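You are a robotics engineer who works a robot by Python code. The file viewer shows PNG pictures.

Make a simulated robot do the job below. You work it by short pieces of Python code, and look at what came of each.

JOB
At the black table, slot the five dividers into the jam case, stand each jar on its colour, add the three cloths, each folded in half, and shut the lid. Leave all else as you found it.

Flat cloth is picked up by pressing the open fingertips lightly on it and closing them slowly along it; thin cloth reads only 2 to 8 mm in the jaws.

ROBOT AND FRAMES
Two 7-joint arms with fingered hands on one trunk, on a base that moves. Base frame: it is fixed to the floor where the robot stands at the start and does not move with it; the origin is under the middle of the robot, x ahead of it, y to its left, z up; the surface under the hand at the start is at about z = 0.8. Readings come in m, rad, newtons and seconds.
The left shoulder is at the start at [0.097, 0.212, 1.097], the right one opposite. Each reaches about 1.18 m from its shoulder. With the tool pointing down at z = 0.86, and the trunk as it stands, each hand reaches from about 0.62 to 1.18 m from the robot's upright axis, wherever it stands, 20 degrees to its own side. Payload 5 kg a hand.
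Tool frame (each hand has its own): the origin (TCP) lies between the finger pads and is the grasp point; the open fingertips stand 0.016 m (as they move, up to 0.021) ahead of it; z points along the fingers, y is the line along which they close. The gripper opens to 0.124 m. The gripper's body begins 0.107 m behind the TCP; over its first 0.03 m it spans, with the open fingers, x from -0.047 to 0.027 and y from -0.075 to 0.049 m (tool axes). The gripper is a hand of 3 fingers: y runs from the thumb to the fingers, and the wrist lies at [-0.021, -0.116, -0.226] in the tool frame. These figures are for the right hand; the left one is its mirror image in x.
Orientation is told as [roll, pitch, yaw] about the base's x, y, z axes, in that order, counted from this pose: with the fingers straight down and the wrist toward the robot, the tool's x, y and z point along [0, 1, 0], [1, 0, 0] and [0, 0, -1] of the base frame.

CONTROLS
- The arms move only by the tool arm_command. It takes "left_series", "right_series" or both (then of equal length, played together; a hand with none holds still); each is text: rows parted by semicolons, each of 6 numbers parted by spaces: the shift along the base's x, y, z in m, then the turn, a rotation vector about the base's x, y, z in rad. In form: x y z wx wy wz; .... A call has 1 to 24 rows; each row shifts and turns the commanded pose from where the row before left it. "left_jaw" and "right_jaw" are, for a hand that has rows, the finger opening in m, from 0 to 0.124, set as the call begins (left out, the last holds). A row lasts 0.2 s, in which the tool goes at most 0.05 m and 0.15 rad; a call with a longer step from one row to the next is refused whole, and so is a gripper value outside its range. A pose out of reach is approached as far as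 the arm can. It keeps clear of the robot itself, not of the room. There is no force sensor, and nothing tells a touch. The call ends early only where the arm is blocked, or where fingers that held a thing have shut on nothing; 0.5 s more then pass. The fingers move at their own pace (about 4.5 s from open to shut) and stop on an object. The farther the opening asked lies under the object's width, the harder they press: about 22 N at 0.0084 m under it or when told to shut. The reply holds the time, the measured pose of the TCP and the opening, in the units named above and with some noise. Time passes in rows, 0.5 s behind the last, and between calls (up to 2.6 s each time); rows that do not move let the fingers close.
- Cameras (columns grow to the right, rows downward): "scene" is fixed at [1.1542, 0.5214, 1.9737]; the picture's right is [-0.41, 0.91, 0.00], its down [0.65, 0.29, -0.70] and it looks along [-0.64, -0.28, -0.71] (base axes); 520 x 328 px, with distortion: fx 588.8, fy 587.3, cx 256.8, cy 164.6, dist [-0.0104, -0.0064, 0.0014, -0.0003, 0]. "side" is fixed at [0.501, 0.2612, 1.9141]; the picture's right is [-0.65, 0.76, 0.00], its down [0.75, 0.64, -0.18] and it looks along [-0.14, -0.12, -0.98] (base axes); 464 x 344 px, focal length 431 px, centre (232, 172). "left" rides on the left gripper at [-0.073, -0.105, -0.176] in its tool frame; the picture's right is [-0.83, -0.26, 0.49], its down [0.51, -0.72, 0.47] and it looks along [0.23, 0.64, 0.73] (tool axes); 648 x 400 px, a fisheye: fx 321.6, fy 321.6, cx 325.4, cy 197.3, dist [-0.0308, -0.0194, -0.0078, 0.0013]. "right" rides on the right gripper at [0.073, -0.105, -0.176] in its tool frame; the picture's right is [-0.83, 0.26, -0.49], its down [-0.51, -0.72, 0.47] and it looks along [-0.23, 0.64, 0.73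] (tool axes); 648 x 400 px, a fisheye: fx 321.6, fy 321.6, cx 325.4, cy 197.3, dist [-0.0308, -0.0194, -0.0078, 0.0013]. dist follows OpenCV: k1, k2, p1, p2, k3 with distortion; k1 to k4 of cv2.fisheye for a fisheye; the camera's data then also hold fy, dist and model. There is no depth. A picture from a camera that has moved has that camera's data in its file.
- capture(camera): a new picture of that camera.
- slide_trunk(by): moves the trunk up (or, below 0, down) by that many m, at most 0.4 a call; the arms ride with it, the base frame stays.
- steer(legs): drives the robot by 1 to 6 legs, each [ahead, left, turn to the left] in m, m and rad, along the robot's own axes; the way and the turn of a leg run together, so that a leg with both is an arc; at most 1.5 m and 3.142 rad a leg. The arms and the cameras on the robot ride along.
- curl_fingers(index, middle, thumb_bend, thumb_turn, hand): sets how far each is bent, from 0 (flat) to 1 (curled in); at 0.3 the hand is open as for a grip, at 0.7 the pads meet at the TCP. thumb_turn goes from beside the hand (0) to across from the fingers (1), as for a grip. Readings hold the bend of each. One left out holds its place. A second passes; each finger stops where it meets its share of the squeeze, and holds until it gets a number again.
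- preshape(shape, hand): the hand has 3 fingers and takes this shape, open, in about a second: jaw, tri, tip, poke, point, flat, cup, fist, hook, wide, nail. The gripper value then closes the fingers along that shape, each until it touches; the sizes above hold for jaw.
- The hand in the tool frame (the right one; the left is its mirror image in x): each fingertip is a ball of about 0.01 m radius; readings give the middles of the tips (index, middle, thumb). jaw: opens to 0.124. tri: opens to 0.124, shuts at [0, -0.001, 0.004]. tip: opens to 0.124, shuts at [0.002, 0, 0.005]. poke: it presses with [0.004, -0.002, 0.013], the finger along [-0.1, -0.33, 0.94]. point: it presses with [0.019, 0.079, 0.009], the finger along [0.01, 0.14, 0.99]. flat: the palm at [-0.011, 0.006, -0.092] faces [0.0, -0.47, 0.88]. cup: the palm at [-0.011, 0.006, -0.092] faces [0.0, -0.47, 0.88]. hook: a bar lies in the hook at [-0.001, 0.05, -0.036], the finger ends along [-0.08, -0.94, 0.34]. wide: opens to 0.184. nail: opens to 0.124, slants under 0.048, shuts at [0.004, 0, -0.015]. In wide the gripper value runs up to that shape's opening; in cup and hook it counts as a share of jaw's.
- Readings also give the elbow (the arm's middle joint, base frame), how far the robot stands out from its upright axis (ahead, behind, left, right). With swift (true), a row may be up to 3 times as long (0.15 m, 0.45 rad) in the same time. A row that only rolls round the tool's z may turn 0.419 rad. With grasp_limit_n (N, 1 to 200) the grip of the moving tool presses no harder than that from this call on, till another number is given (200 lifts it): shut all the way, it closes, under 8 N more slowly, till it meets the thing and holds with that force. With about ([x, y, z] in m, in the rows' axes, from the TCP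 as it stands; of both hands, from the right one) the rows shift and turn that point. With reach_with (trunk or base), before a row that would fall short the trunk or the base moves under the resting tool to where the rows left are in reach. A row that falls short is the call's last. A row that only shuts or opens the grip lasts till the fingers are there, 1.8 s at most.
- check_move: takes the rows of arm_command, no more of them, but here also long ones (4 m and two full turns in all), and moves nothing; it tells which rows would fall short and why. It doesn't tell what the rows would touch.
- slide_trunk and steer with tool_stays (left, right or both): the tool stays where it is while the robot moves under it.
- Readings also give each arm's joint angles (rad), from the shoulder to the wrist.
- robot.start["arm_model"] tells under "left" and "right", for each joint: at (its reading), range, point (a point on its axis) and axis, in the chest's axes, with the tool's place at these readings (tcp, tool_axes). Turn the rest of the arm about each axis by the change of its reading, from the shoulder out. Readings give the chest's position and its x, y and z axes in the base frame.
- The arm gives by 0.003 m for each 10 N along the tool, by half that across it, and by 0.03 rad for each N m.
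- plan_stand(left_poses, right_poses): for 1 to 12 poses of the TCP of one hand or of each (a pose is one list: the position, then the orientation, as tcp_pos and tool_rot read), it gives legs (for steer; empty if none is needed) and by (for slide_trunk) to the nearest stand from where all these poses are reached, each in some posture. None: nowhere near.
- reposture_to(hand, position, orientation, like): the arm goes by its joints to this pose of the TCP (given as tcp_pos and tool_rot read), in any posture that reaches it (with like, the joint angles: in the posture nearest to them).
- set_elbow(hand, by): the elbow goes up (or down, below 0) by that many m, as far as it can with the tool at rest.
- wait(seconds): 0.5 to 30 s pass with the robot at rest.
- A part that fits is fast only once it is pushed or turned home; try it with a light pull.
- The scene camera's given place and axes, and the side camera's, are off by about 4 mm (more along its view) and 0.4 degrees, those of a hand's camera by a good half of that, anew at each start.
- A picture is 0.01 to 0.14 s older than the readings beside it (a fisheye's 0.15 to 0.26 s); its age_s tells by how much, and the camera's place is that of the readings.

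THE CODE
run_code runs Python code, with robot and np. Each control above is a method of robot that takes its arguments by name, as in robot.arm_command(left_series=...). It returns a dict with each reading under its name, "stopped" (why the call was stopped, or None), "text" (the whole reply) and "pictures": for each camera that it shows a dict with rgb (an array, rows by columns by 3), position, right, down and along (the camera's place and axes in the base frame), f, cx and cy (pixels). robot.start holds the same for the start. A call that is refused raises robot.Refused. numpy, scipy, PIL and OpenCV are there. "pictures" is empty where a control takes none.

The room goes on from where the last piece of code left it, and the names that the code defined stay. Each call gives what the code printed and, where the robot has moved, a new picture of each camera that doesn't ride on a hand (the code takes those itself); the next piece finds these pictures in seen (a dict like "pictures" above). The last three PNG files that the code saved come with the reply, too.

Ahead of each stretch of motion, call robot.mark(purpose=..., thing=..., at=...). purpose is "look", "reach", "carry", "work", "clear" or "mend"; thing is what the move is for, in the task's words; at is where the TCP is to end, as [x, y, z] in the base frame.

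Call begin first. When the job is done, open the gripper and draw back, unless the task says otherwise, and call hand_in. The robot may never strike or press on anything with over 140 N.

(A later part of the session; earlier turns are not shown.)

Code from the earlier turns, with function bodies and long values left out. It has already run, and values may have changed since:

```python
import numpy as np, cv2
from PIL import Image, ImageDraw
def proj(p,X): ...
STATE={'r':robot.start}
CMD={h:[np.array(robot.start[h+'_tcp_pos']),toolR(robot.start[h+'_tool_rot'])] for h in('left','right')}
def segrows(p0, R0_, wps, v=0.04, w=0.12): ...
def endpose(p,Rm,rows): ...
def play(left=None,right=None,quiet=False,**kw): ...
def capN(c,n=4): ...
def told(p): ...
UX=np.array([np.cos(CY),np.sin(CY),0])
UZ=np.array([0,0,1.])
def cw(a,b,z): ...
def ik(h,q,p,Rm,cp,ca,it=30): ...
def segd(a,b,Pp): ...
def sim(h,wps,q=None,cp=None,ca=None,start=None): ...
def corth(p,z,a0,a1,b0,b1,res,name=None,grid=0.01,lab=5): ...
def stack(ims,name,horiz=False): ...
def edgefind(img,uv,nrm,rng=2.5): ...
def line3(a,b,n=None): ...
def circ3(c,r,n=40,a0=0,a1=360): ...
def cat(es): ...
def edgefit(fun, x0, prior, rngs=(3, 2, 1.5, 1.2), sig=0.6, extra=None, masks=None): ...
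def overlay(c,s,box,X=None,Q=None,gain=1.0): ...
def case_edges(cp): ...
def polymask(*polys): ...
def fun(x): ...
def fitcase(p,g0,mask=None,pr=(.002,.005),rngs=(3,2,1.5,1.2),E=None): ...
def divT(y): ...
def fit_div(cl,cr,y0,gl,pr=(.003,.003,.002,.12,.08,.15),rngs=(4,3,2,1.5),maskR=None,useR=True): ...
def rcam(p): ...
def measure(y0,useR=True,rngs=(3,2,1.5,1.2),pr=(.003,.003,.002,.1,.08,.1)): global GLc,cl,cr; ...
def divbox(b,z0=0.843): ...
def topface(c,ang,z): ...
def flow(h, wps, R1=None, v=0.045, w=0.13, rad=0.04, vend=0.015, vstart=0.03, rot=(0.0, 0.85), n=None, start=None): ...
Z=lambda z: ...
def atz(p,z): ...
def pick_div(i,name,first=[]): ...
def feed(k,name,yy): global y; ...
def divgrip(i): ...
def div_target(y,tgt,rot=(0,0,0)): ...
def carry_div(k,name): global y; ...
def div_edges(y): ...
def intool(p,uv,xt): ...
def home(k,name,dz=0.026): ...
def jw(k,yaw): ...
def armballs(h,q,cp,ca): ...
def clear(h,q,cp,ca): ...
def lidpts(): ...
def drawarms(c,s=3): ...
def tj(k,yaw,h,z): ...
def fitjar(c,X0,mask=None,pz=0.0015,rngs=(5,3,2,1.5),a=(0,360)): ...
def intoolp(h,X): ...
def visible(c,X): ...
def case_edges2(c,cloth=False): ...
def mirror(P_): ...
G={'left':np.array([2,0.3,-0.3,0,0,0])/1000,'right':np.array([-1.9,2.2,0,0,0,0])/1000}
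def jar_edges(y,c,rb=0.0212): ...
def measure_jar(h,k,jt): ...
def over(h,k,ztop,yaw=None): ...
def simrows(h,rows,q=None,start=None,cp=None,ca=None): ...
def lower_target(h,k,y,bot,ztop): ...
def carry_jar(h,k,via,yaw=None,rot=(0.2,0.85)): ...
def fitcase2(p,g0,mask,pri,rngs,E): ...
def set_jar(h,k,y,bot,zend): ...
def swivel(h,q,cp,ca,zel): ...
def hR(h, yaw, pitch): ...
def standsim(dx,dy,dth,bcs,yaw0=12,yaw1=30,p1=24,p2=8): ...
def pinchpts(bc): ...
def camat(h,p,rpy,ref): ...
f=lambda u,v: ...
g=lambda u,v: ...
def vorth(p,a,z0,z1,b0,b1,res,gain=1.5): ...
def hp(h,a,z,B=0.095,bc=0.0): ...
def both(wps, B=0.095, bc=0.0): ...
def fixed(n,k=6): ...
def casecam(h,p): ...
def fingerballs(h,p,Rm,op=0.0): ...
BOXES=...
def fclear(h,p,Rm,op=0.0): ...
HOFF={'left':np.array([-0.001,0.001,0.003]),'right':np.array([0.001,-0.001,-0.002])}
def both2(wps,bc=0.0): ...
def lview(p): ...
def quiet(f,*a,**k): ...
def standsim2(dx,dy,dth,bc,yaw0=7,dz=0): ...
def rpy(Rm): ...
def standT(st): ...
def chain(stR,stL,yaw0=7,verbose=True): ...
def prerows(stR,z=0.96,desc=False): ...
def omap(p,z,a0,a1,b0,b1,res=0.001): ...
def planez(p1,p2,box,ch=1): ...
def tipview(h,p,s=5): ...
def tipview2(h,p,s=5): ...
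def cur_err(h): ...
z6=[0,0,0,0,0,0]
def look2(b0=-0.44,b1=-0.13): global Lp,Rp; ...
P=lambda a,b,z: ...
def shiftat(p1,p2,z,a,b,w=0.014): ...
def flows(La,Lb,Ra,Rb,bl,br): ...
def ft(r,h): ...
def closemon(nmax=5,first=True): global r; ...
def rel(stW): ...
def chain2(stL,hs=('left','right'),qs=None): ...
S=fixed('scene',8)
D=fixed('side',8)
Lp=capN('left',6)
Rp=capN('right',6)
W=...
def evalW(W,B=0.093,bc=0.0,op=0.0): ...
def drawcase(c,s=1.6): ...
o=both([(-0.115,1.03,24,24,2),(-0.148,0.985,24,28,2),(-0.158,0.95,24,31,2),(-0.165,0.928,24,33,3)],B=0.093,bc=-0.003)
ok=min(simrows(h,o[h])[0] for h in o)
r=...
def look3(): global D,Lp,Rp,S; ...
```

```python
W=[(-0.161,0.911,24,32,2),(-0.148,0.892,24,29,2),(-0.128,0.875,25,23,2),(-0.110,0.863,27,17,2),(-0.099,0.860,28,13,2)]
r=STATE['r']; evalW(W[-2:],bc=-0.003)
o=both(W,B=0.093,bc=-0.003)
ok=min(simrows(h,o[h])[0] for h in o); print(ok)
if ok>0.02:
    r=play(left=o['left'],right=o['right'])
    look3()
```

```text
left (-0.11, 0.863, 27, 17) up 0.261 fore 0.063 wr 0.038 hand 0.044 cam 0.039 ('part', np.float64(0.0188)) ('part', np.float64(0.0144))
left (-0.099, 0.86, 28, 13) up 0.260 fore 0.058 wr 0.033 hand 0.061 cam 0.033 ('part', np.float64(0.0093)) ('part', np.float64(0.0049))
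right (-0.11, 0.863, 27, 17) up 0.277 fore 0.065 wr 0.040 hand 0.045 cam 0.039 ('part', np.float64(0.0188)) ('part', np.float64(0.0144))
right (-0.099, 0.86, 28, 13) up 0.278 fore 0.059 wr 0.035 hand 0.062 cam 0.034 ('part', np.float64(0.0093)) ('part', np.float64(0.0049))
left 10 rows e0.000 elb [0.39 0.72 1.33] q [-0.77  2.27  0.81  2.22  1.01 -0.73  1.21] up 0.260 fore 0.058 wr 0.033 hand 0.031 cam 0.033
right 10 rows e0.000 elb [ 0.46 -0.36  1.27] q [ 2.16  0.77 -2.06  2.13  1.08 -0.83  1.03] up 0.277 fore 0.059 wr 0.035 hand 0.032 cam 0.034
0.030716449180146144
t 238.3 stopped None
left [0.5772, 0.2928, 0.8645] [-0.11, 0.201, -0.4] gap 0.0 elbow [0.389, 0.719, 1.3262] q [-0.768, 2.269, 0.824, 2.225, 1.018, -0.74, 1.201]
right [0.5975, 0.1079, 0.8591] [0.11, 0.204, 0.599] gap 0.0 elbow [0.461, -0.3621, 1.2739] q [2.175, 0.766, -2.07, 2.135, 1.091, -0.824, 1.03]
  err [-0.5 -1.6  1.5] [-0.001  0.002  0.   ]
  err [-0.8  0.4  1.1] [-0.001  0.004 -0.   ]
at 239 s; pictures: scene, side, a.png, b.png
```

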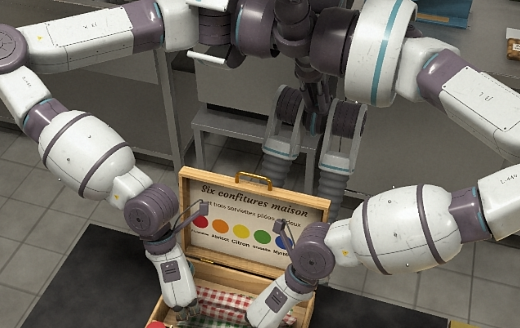

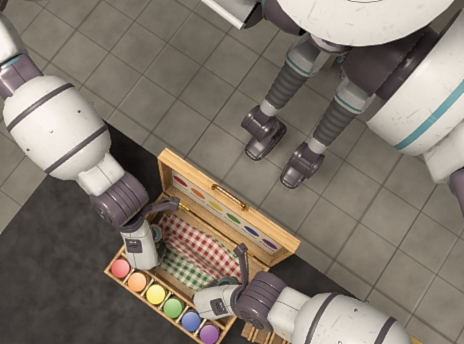

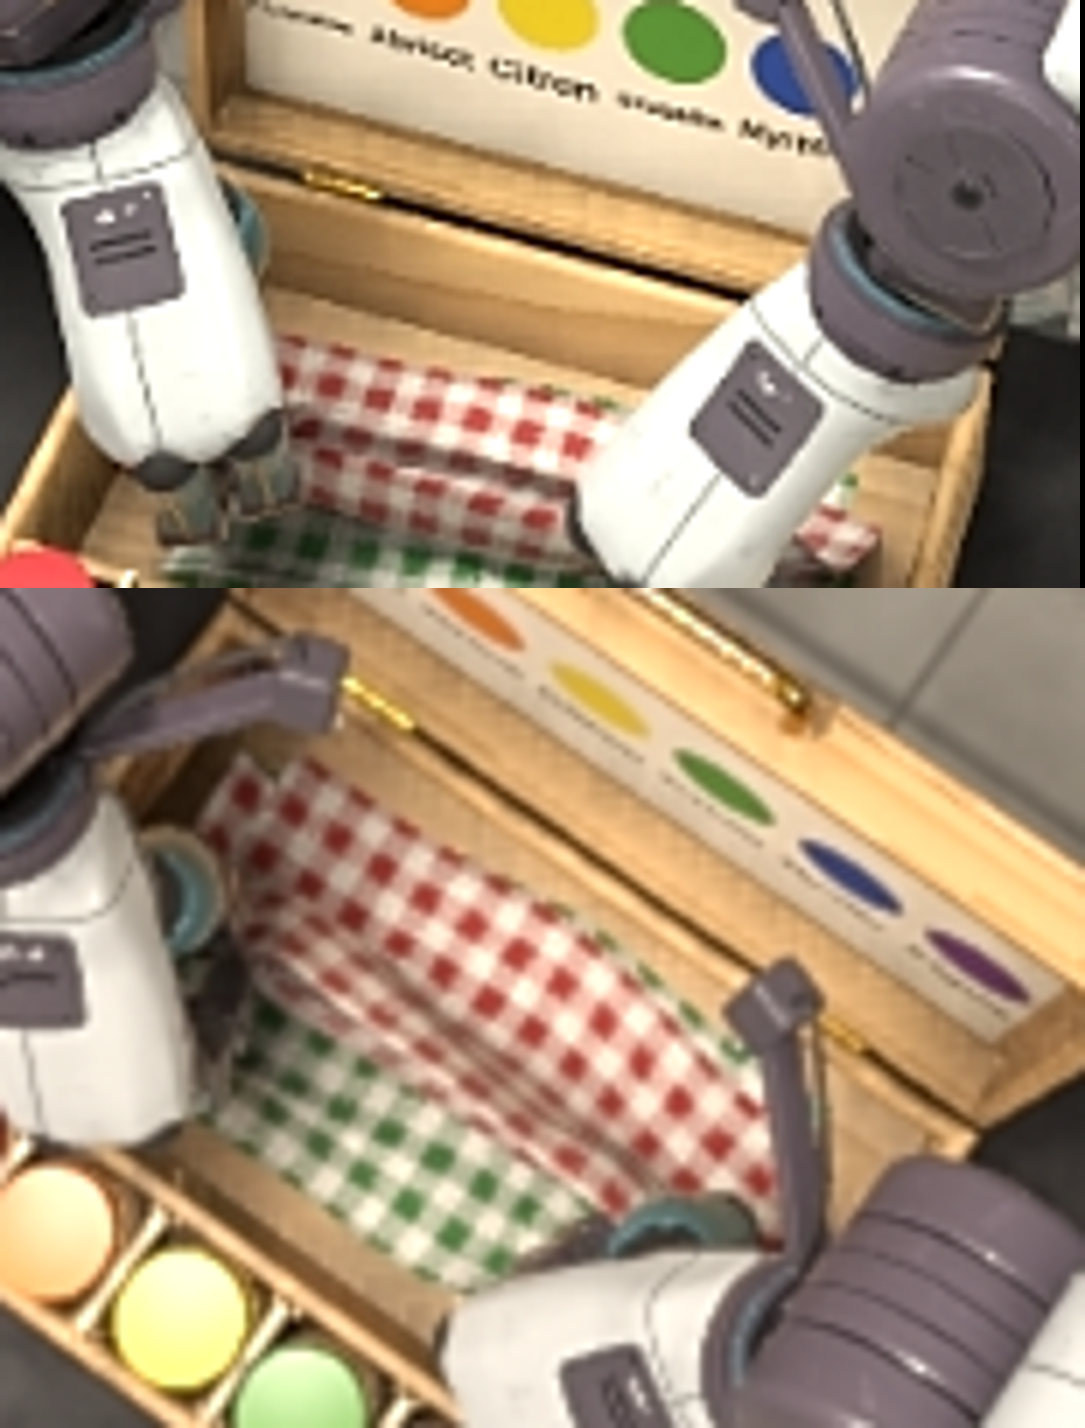

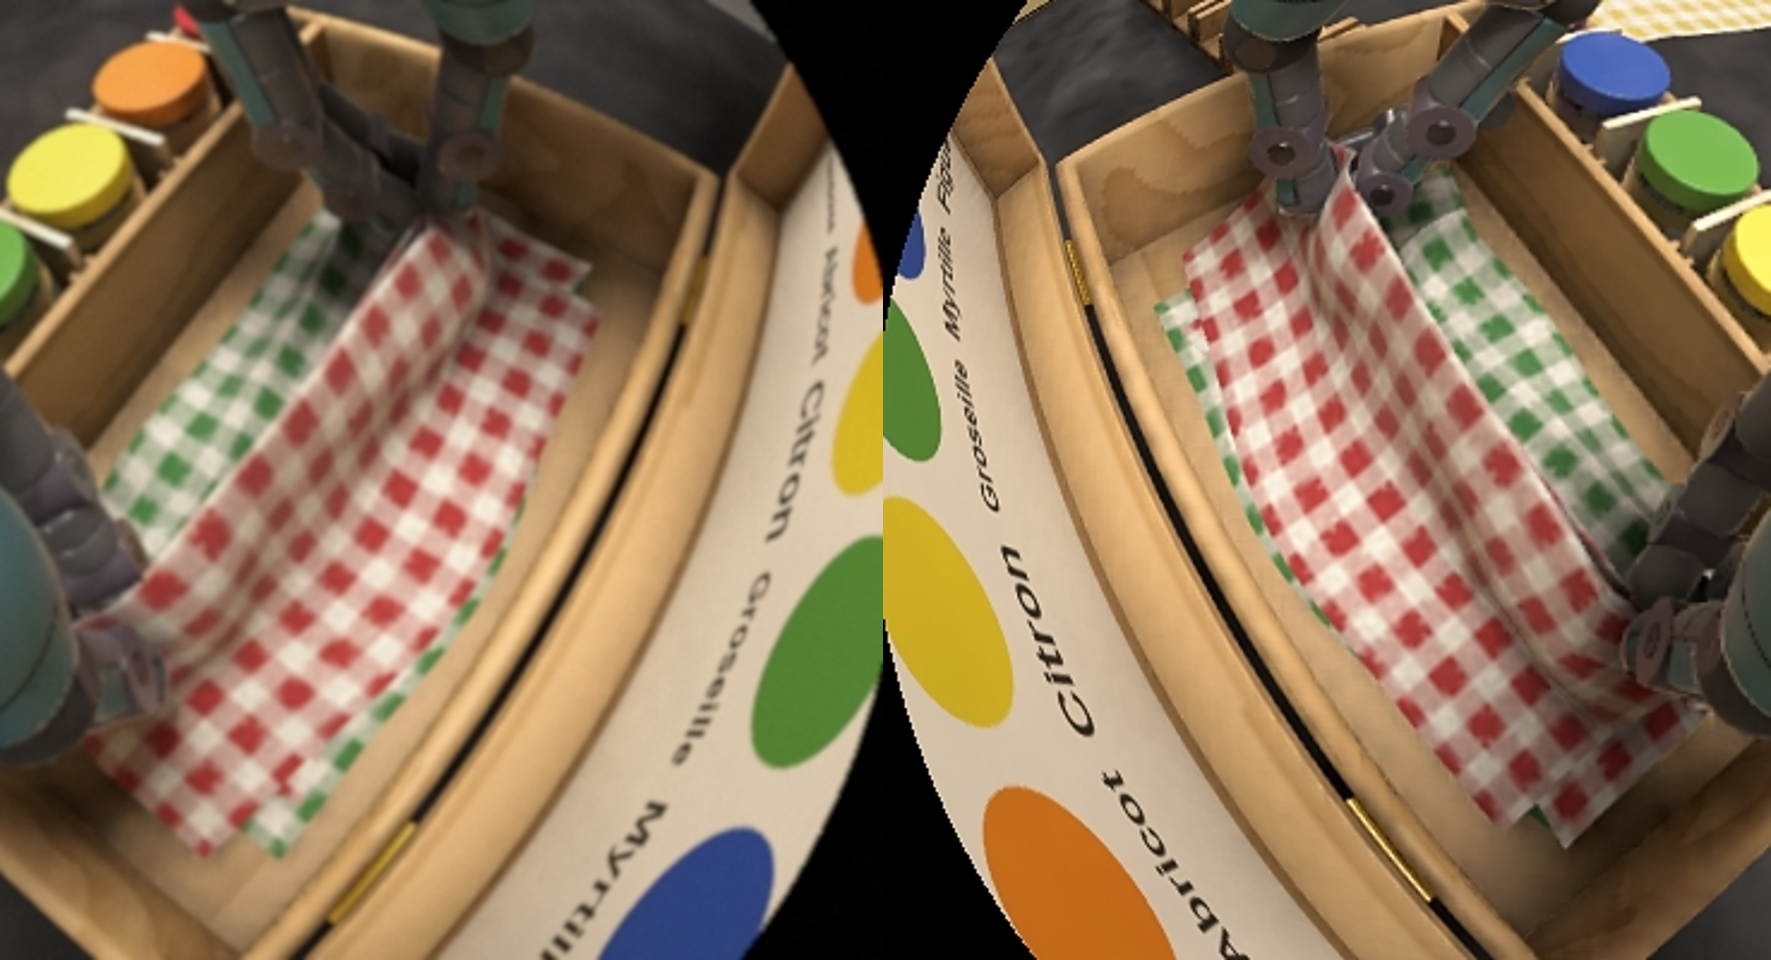

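```python
W2=((-0.094,0.858,48,7,3,0.091),(-0.082,0.850,68,2,3,0.088),(-0.070,0.841,82,-2,2,0.086))
o=both2(W2,bc=-0.003)
for h in o:
    p,Rm=CMD[h]; cl=[]
    for row in o[h]:
        p,Rm=endpose(p,Rm,[row]); cl.append(fclear(h,p-HOFF[h][0]*UX-HOFF[h][2]*UZ,Rm,0.0))
    print(h,cl,fclear(h,p,Rm,0.024))
ok=min(simrows(h,o[h])[0] for h in o); print(ok)
if ok>0.012:
    r=play(left=o['left'],right=o['right'])
    look3()
```

```text
left [('part', np.float64(0.0094)), ('part', np.float64(0.0102)), ('part', np.float64(0.0115)), ('part', np.float64(0.0102)), ('part', np.float64(0.0094)), ('part', np.float64(0.0091)), ('part', np.float64(0.0075)), ('part', np.float64(0.0068))] ('part', np.float64(0.0069))
right [('part', np.float64(0.0094)), ('part', np.float64(0.0102)), ('part', np.float64(0.0115)), ('part', np.float64(0.0102)), ('part', np.float64(0.0094)), ('part', np.float64(0.0091)), ('part', np.float64(0.0075)), ('part', np.float64(0.0068))] ('wr', np.float64(0.0035))
left 8 rows e0.000 elb [0.4  0.71 1.33] q [-0.76  2.3   0.73  2.04  1.87 -0.33 -0.55] up 0.256 fore 0.060 wr 0.036 hand 0.066 cam 0.019
right 8 rows e0.000 elb [ 0.47 -0.36  1.27] q [ 2.16  0.75 -2.12  1.95  1.82 -0.5  -0.58] up 0.273 fore 0.062 wr 0.037 hand 0.067 cam 0.019
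0.018613704778332064
t 243.5 stopped None
left [0.6069, 0.288, 0.8457] [0.033, -0.005, -1.332] gap 0.0 elbow [0.3991, 0.7089, 1.328] q [-0.775, 2.3, 0.738, 2.037, 1.864, -0.33, -0.539]
right [0.6256, 0.1185, 0.8404] [-0.031, -0.01, 1.531] gap 0.0 elbow [0.4609, -0.3631, 1.248] q [2.094, 0.77, -2.044, 1.943, 1.777, -0.539, -0.562]
  err [-0.3 -2.3  1.7] [-0.001  0.001 -0.   ]
  err [-0.9  1.1  1.4] [0.005 0.003 0.   ]
at 244 s; pictures: scene, side, a.png, b.png
```

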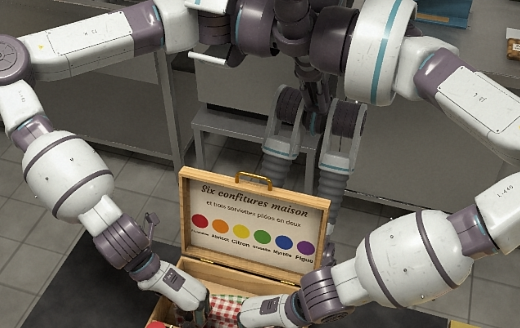

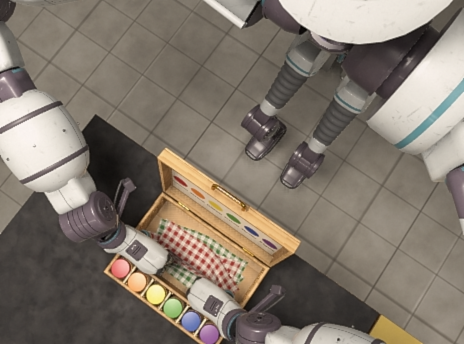

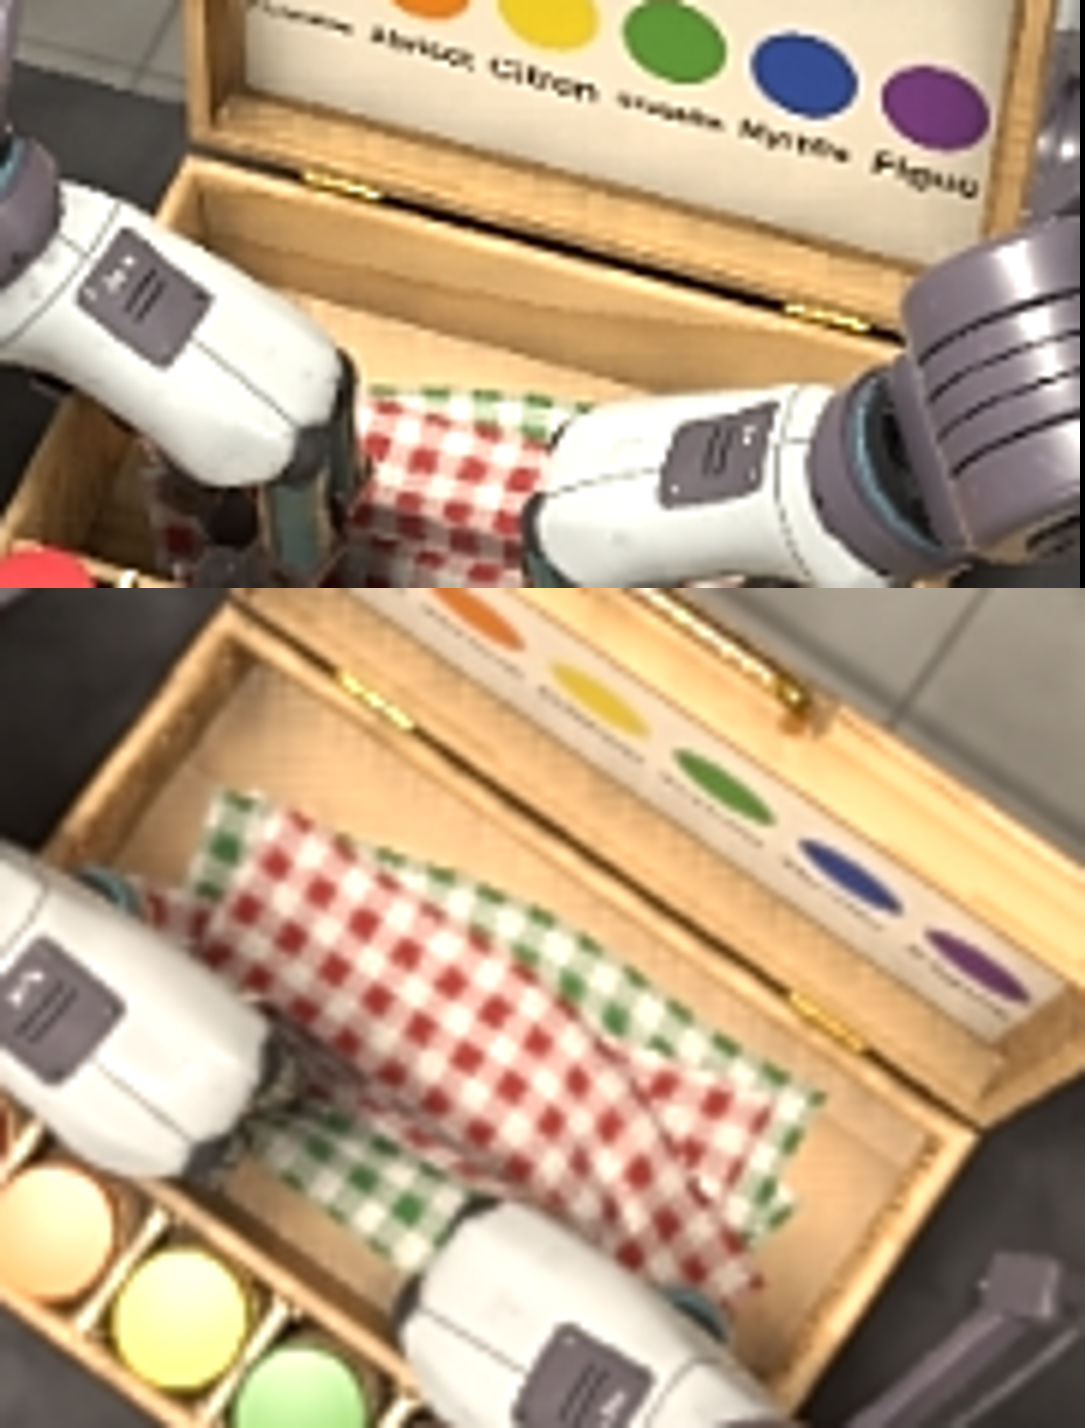

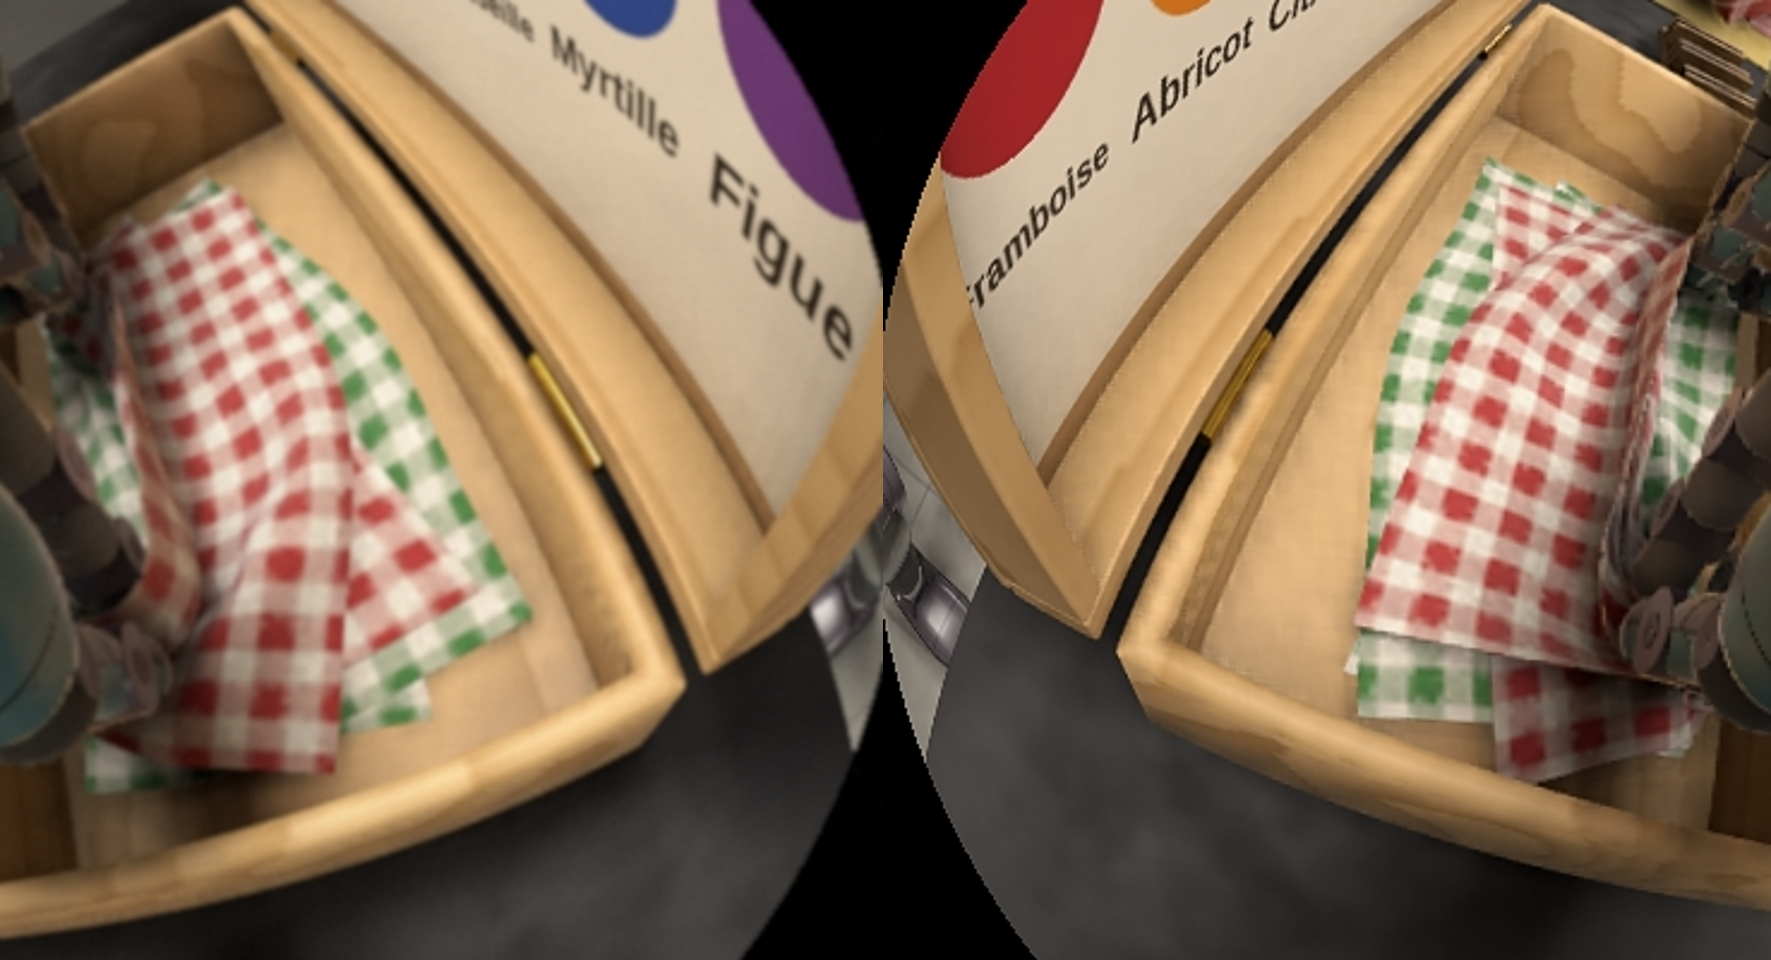

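```python
robot.mark(purpose='mend',thing='red cloth',at=list(map(float,hp('left',-0.165,0.928,0.093))))
YW={'left':-5,'right':2}
def both3(wps,bc=-0.003): return {h:segrows(*CMD[h],[(hp(h,a,z,B,bc),hR(h,yw+(YW[h] if yw<35 else 0),pt),n) for a,z,yw,pt,n,B in wps]) for h in('left','right')}
o=both3(((-0.084,0.862,66,2,2,0.088),(-0.100,0.89,46,10,3,0.091),(-0.125,0.93,28,22,3,0.093),(-0.150,0.95,24,30,2,0.093),(-0.160,0.945,24,32,2,0.093),(-0.166,0.928,24,34,2,0.093)))
ok=min(simrows(h,o[h])[0] for h in o); print(ok,[np.linalg.norm(np.array(o[h])[:,3:],axis=1).max() for h in o])
if ok>0.015:
    r=play(left=o['left'],right=o['right'])
    look3()
```

```text
left 14 rows e0.000 elb [0.39 0.69 1.41] q [-0.54  2.36  0.72  2.22  1.68 -0.8   1.04] up 0.262 fore 0.077 wr 0.053 hand 0.030 cam 0.024
right 14 rows e0.000 elb [ 0.46 -0.35  1.34] q [ 2.35  0.73 -2.12  2.12  1.7  -0.91  0.81] up 0.279 fore 0.081 wr 0.056 hand 0.032 cam 0.026
0.02436512531874147 [np.float64(0.15070813054667634), np.float64(0.14389598800136347)]
t 246.8 stopped None
left [0.5113, 0.2879, 0.9305] [-0.216, 0.555, -0.295] gap 0.0 elbow [0.384, 0.703, 1.3878] q [-0.59, 2.318, 0.791, 2.227, 1.649, -0.864, 1.044]
right [0.5319, 0.1011, 0.9255] [0.286, 0.529, 0.629] gap 0.0 elbow [0.4582, -0.355, 1.33] q [2.325, 0.745, -2.089, 2.121, 1.688, -0.941, 0.822]
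  err [ 0.3  0.1 -0.5] [-0.    -0.002 -0.001]
  err [ 0.3  0.2 -0.5] [-0.002  0.001 -0.002]
at 247 s; pictures: scene, side, a.png, b.png
```

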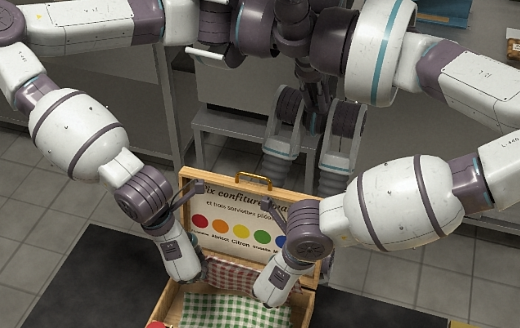

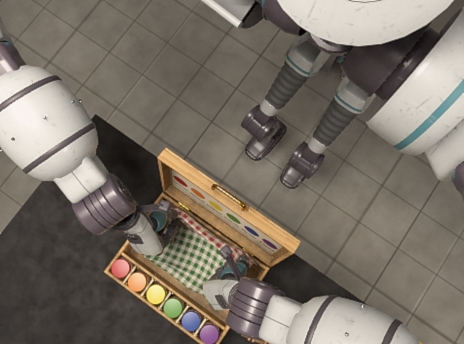

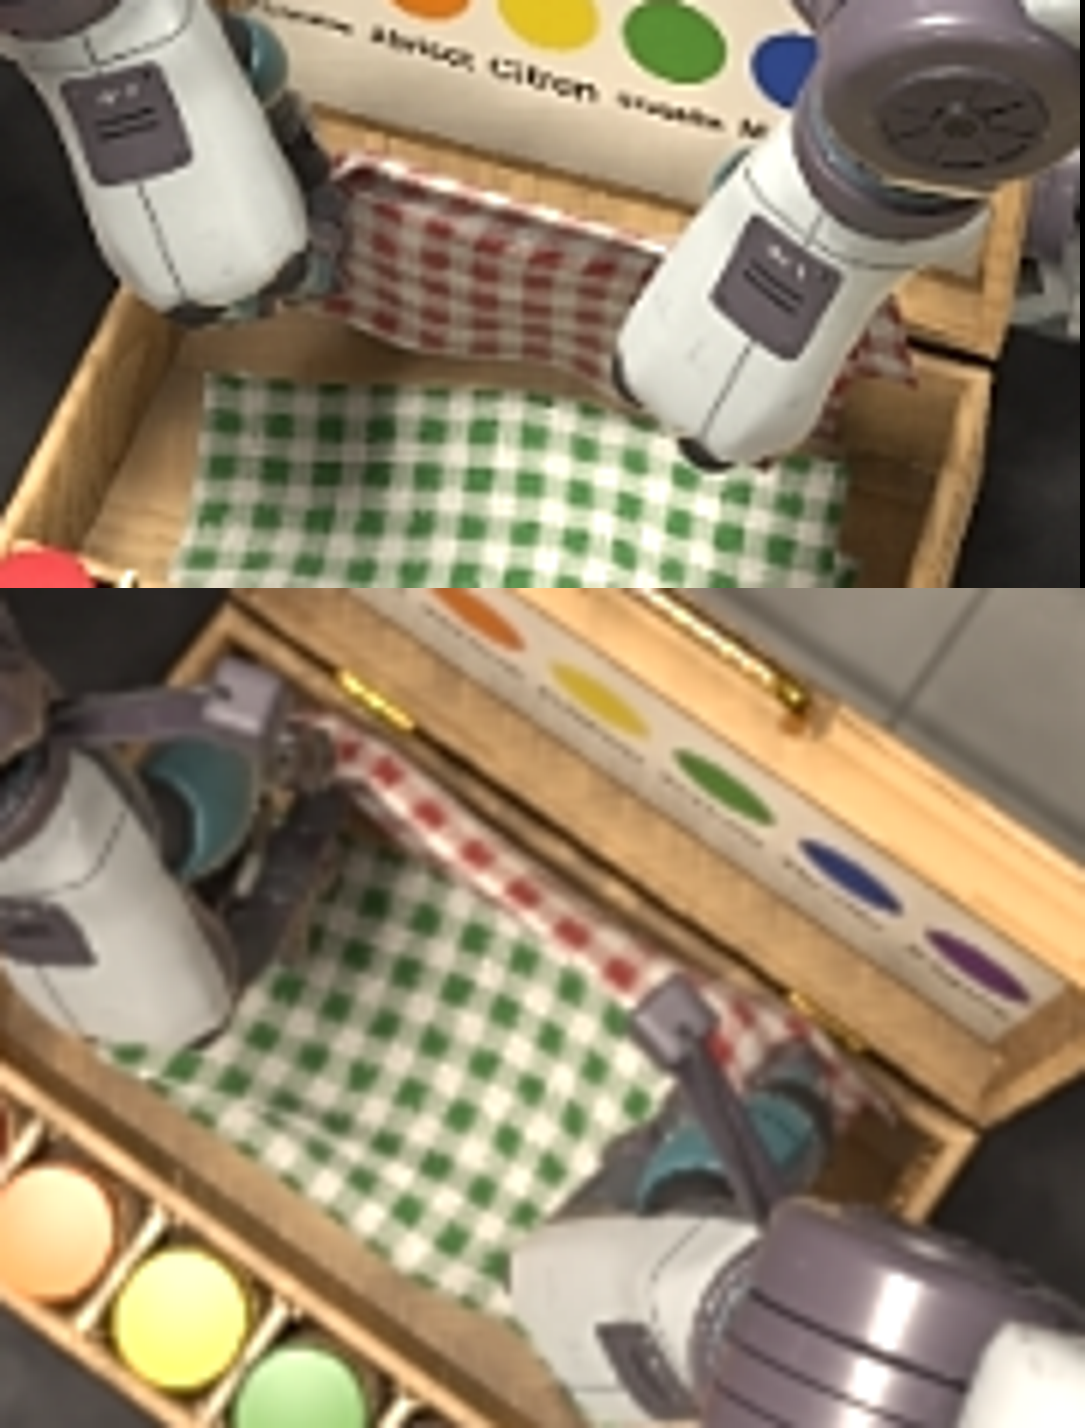

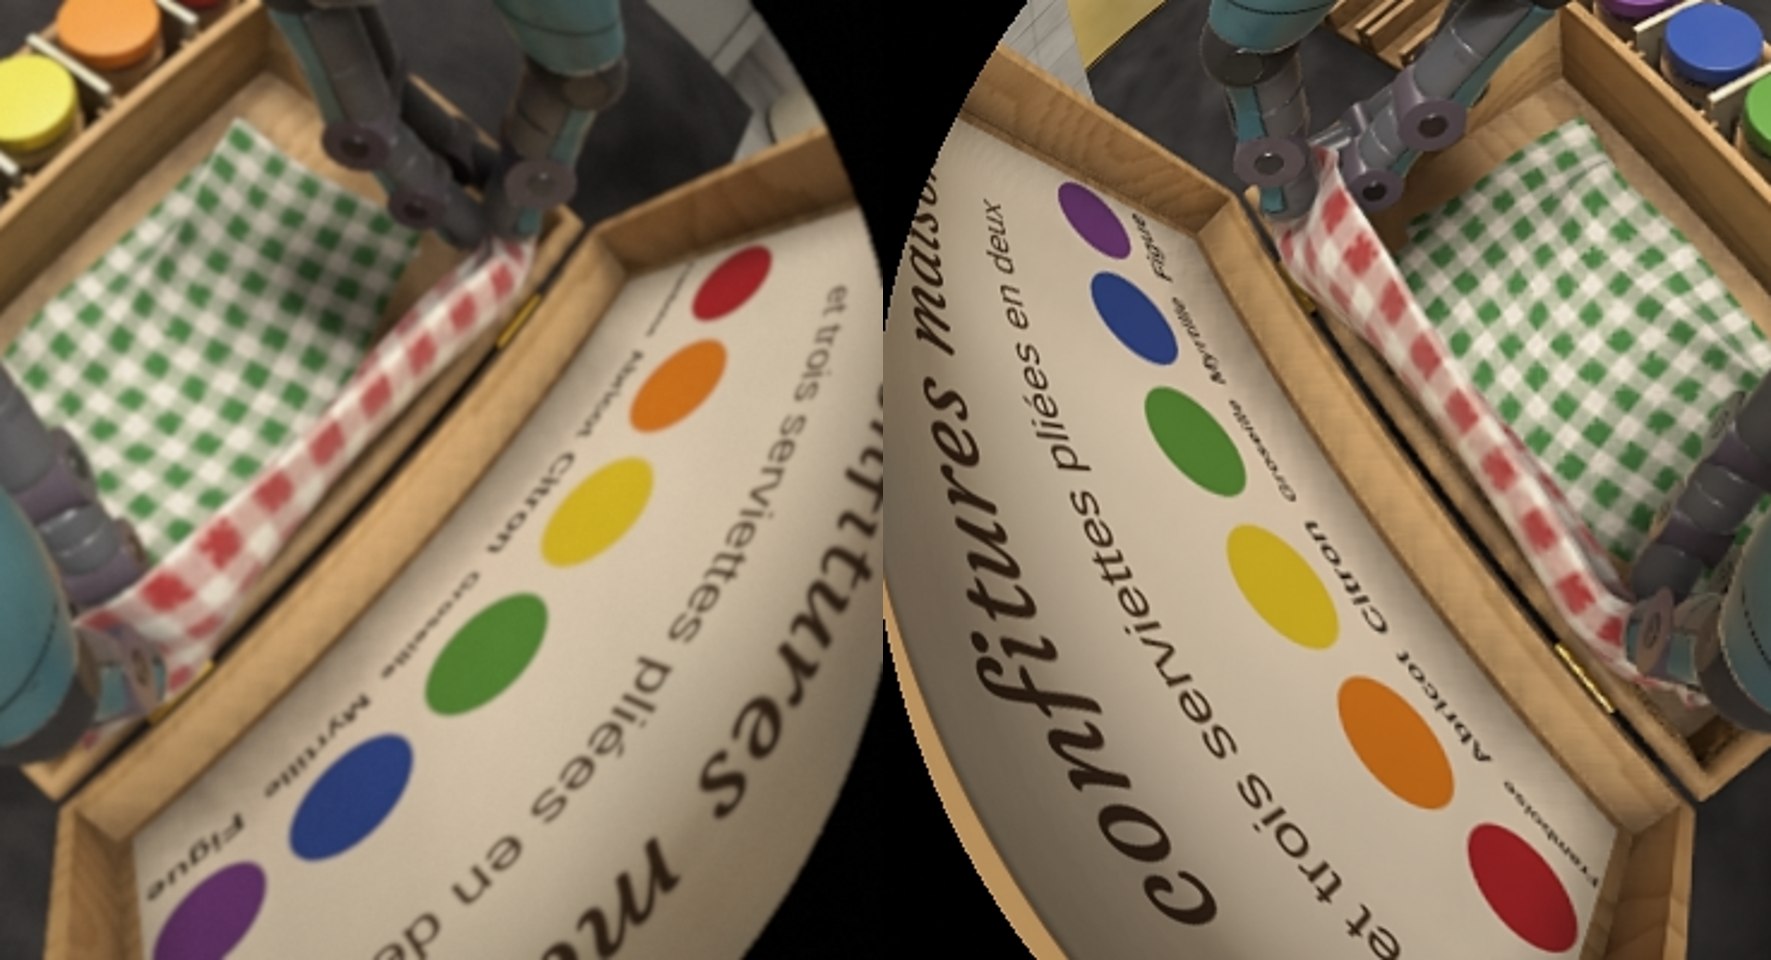

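```python
robot.mark(purpose='carry',thing='red cloth',at=list(map(float,hp('left',-0.10,0.857,0.093))))
o=both3(((-0.162,0.911,24,32,2,0.093),(-0.149,0.892,24,29,2,0.093),(-0.129,0.875,25,23,2,0.093),(-0.111,0.862,26,17,2,0.093),(-0.100,0.856,27,13,2,0.093)))
ok=min(simrows(h,o[h])[0] for h in o); print(ok)
if ok>0.015:
    r=play(left=o['left'],right=o['right'])
    look3()
    stack([corth(told(Lp),0.819,-0.21,-0.01,-0.17,0.17,0.0004),corth(told(Rp),0.815,-0.21,-0.01,-0.17,0.17,0.0004)],'c.png')
```

```text
left 10 rows e0.000 elb [0.4  0.7  1.34] q [-0.73  2.32  0.76  2.24  0.95 -0.77  1.39] up 0.257 fore 0.049 wr 0.025 hand 0.029 cam 0.033
right 10 rows e0.000 elb [ 0.47 -0.35  1.29] q [ 2.23  0.74 -2.15  2.13  1.08 -0.76  1.05] up 0.277 fore 0.059 wr 0.034 hand 0.031 cam 0.032
0.024987297575516258
t 249.7 stopped None
left [0.5773, 0.2945, 0.8586] [-0.084, 0.208, -0.295] gap 0.0 elbow [0.402, 0.7042, 1.341] q [-0.747, 2.318, 0.771, 2.234, 0.941, -0.775, 1.384]
right [0.598, 0.1082, 0.8535] [0.11, 0.201, 0.616] gap 0.0 elbow [0.4672, -0.3519, 1.294] q [2.22, 0.735, -2.152, 2.124, 1.079, -0.756, 1.051]
  err [ 0.6  0.2 -0.4] [ 0.002 -0.003 -0.002]
  err [ 0.7  0.8 -0.5] [-0.003  0.002 -0.   ]
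at 250 s; pictures: scene, side, a.png, b.png, c.png
```

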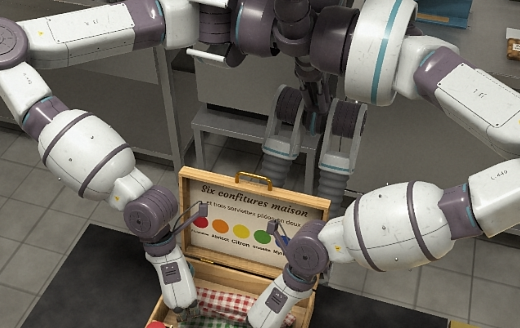

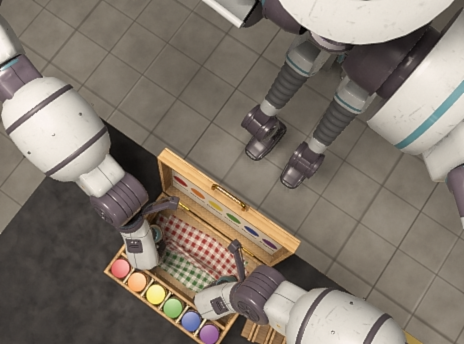

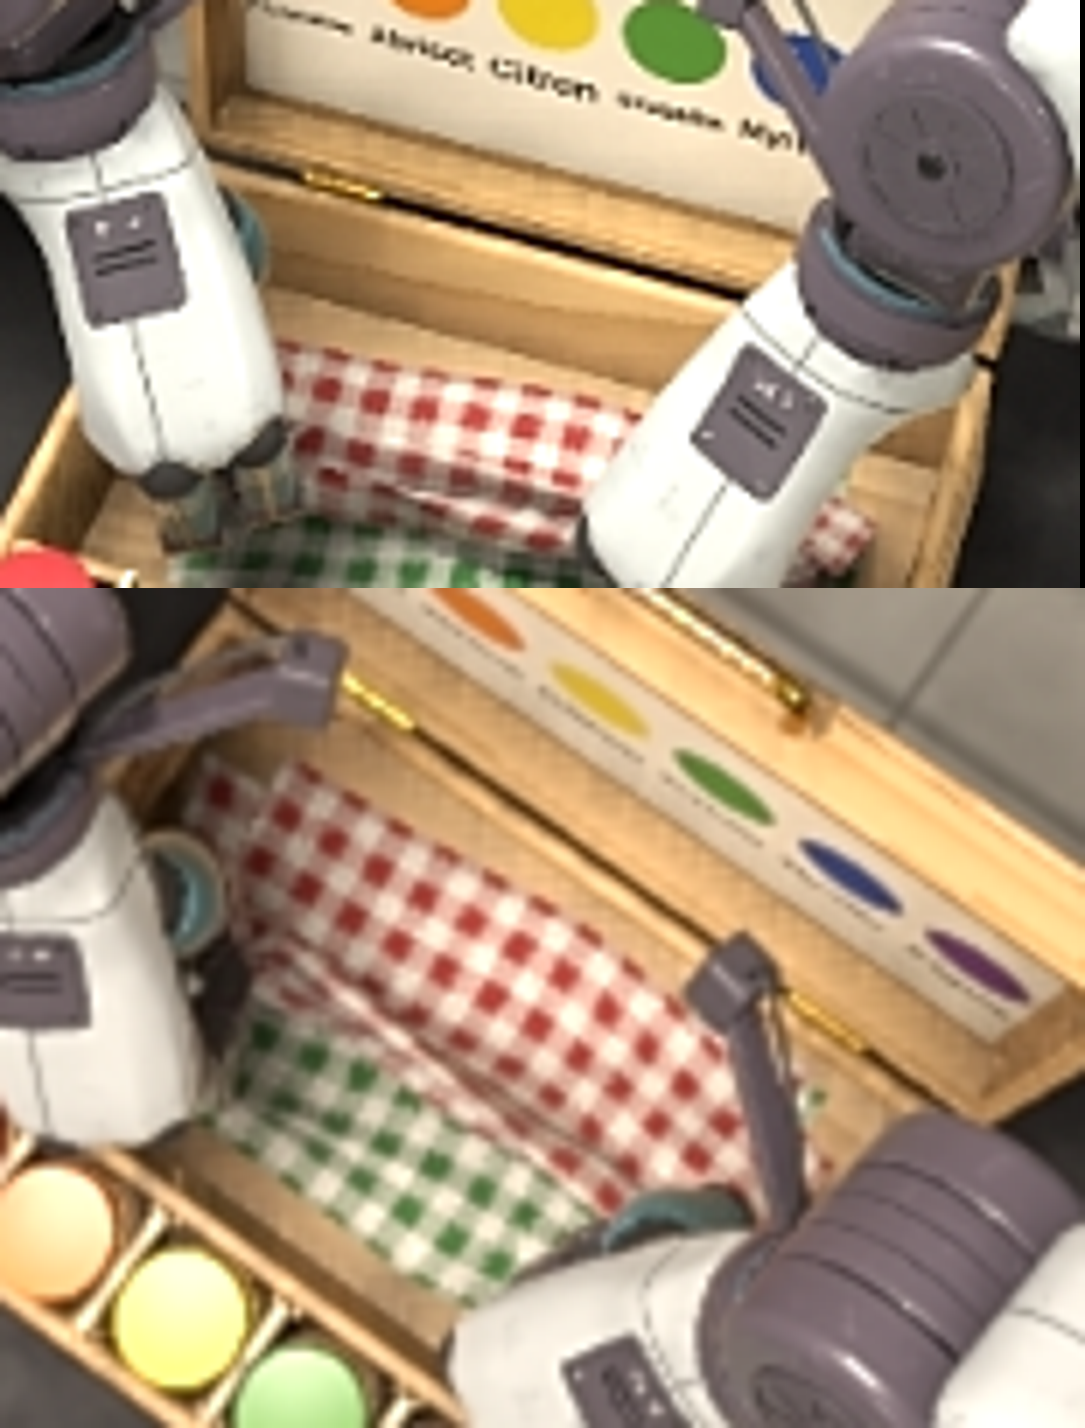

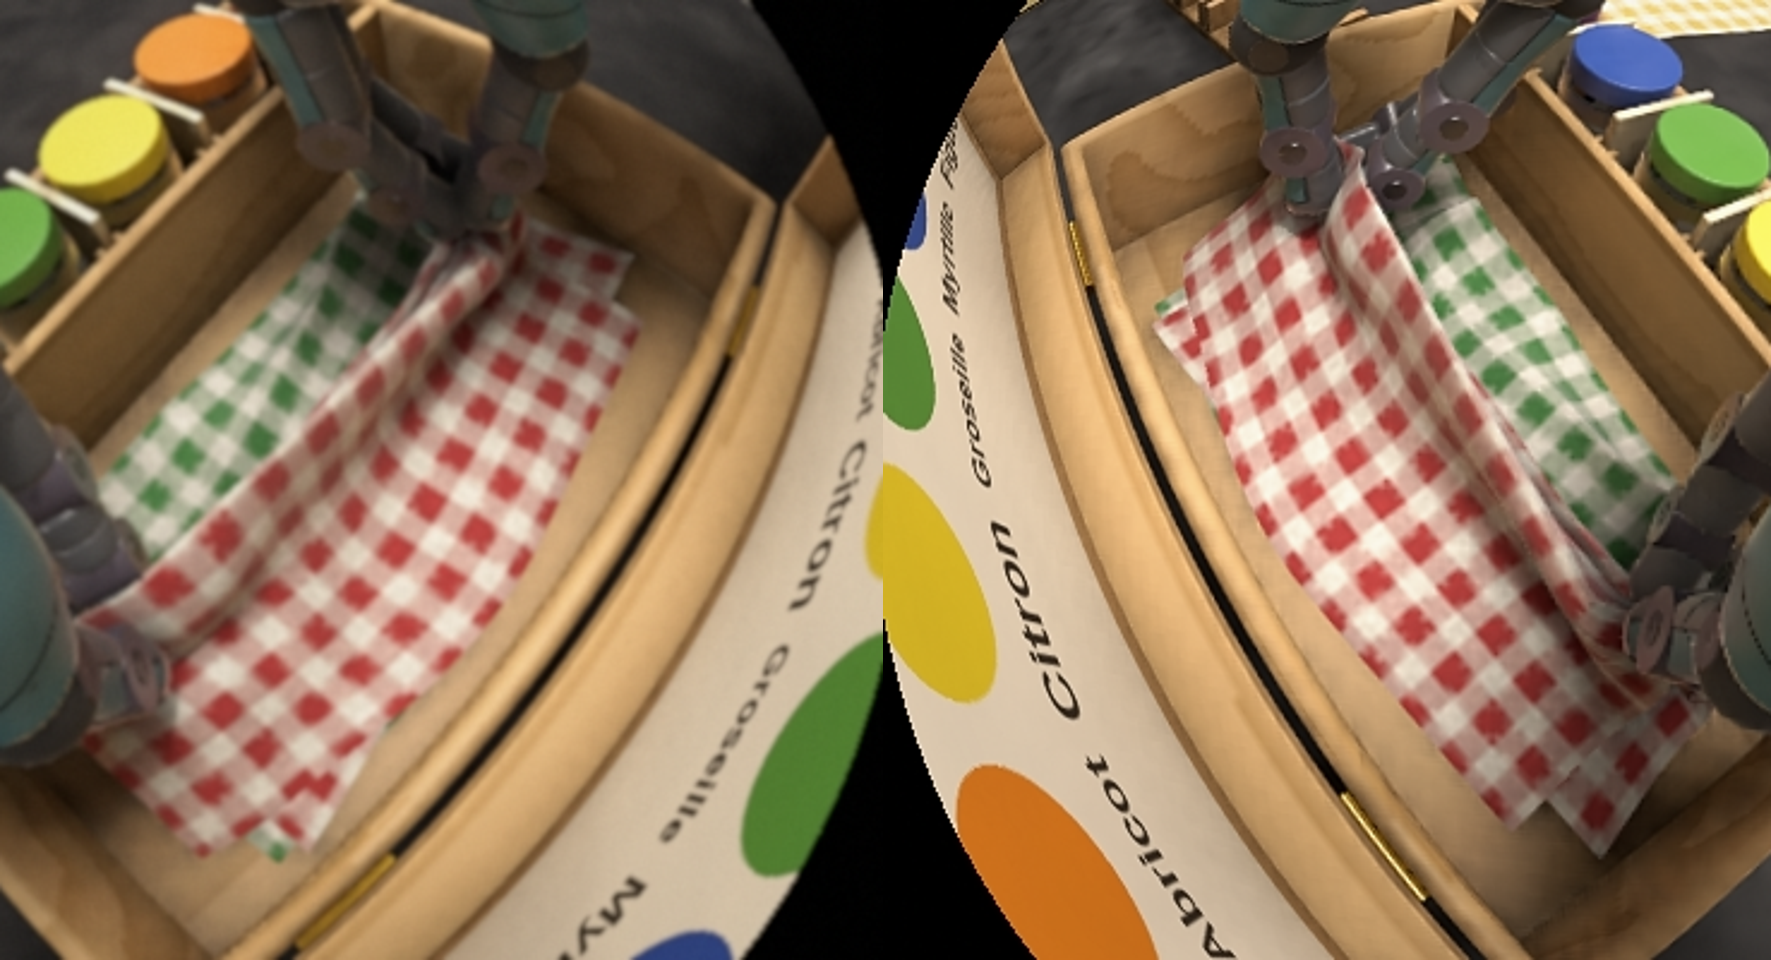

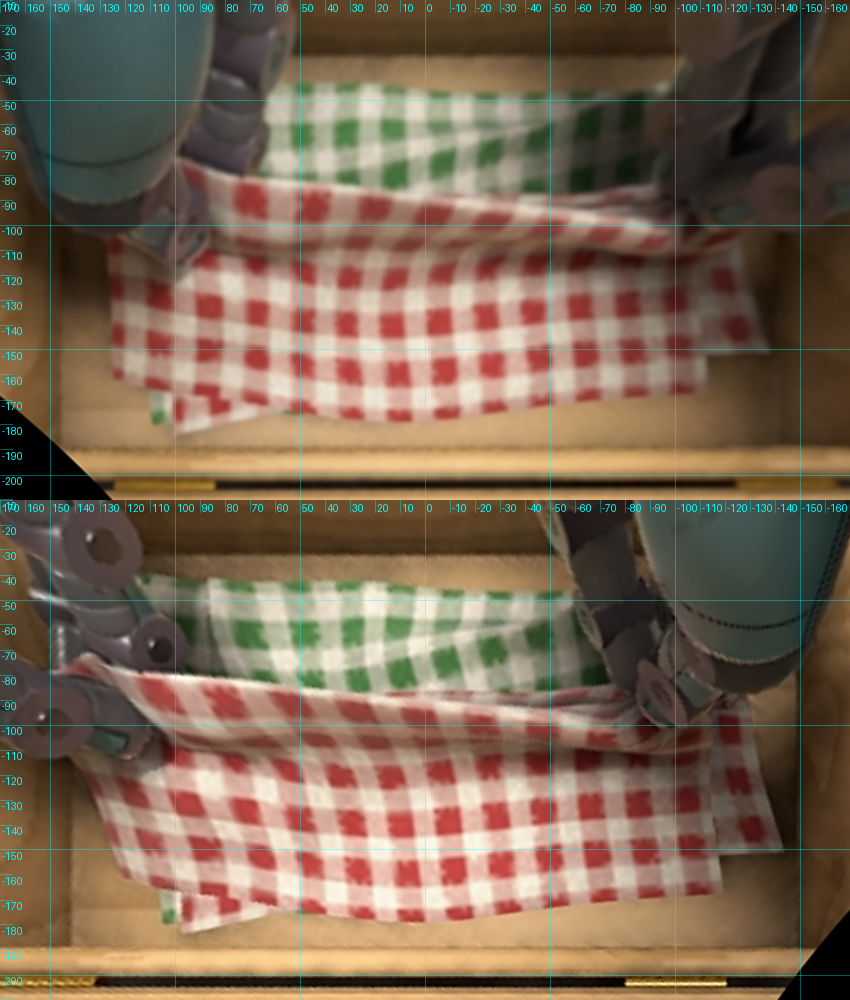

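```python
robot.mark(purpose='clear',thing='red cloth',at=list(map(float,hp('left',-0.03,0.95,0.095))))
r=play(left=[z6],right=[z6],left_jaw=0.02,right_jaw=0.02,quiet=True)
o=both3(((-0.099,0.872,27,13,2,0.093),(-0.092,0.890,27,10,2,0.093),(-0.07,0.912,25,6,2,0.093),(-0.04,0.95,23,6,2,0.095)))
for h in o:
    p,Rm=CMD[h]; cl=[]
    for row in o[h]:
        p,Rm=endpose(p,Rm,[row]); cl.append(float(fclear(h,p-HOFF[h][0]*UX-HOFF[h][2]*UZ,Rm,0.02)[1]))
    print(h,cl)
ok=min(simrows(h,o[h])[0] for h in o); print(ok)
if ok>0.015:
    r=play(left=o['left'],right=o['right'])
    look3()
    stack([corth(told(Lp),0.819,-0.21,-0.01,-0.17,0.17,0.0004),corth(told(Rp),0.815,-0.21,-0.01,-0.17,0.17,0.0004)],'c.png')
```

```text
left [0.0064, 0.0105, 0.0103, 0.0131, 0.0152, 0.0142, 0.023, 0.0397]
right [0.0069, 0.011, 0.0108, 0.0136, 0.0149, 0.014, 0.0226, 0.0396]
left 8 rows e0.000 elb [0.38 0.71 1.39] q [-0.59  2.31  0.82  2.21  1.04 -0.84  1.36] up 0.260 fore 0.051 wr 0.026 hand 0.063 cam 0.035
right 8 rows e0.000 elb [ 0.46 -0.35  1.34] q [ 2.35  0.74 -2.09  2.11  1.13 -0.82  1.07] up 0.281 fore 0.060 wr 0.036 hand 0.066 cam 0.034
0.026495279210415244
t 254.6 stopped None
left [0.6375, 0.3027, 0.9522] [-0.033, 0.099, -0.221] gap 0.0185 elbow [0.38, 0.705, 1.39] q [-0.586, 2.309, 0.813, 2.213, 1.047, -0.836, 1.351]
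right [0.6588, 0.1113, 0.9466] [0.042, 0.096, 0.539] gap 0.0204 elbow [0.456, -0.354, 1.3391] q [2.346, 0.744, -2.08, 2.105, 1.134, -0.829, 1.058]
  err [ 1.3  0.4 -0.8] [-0.001 -0.    -0.005]
  err [ 1.6 -0.1 -1.4] [-0.003 -0.     0.001]
at 255 s; pictures: scene, side, a.png, b.png, c.png
```

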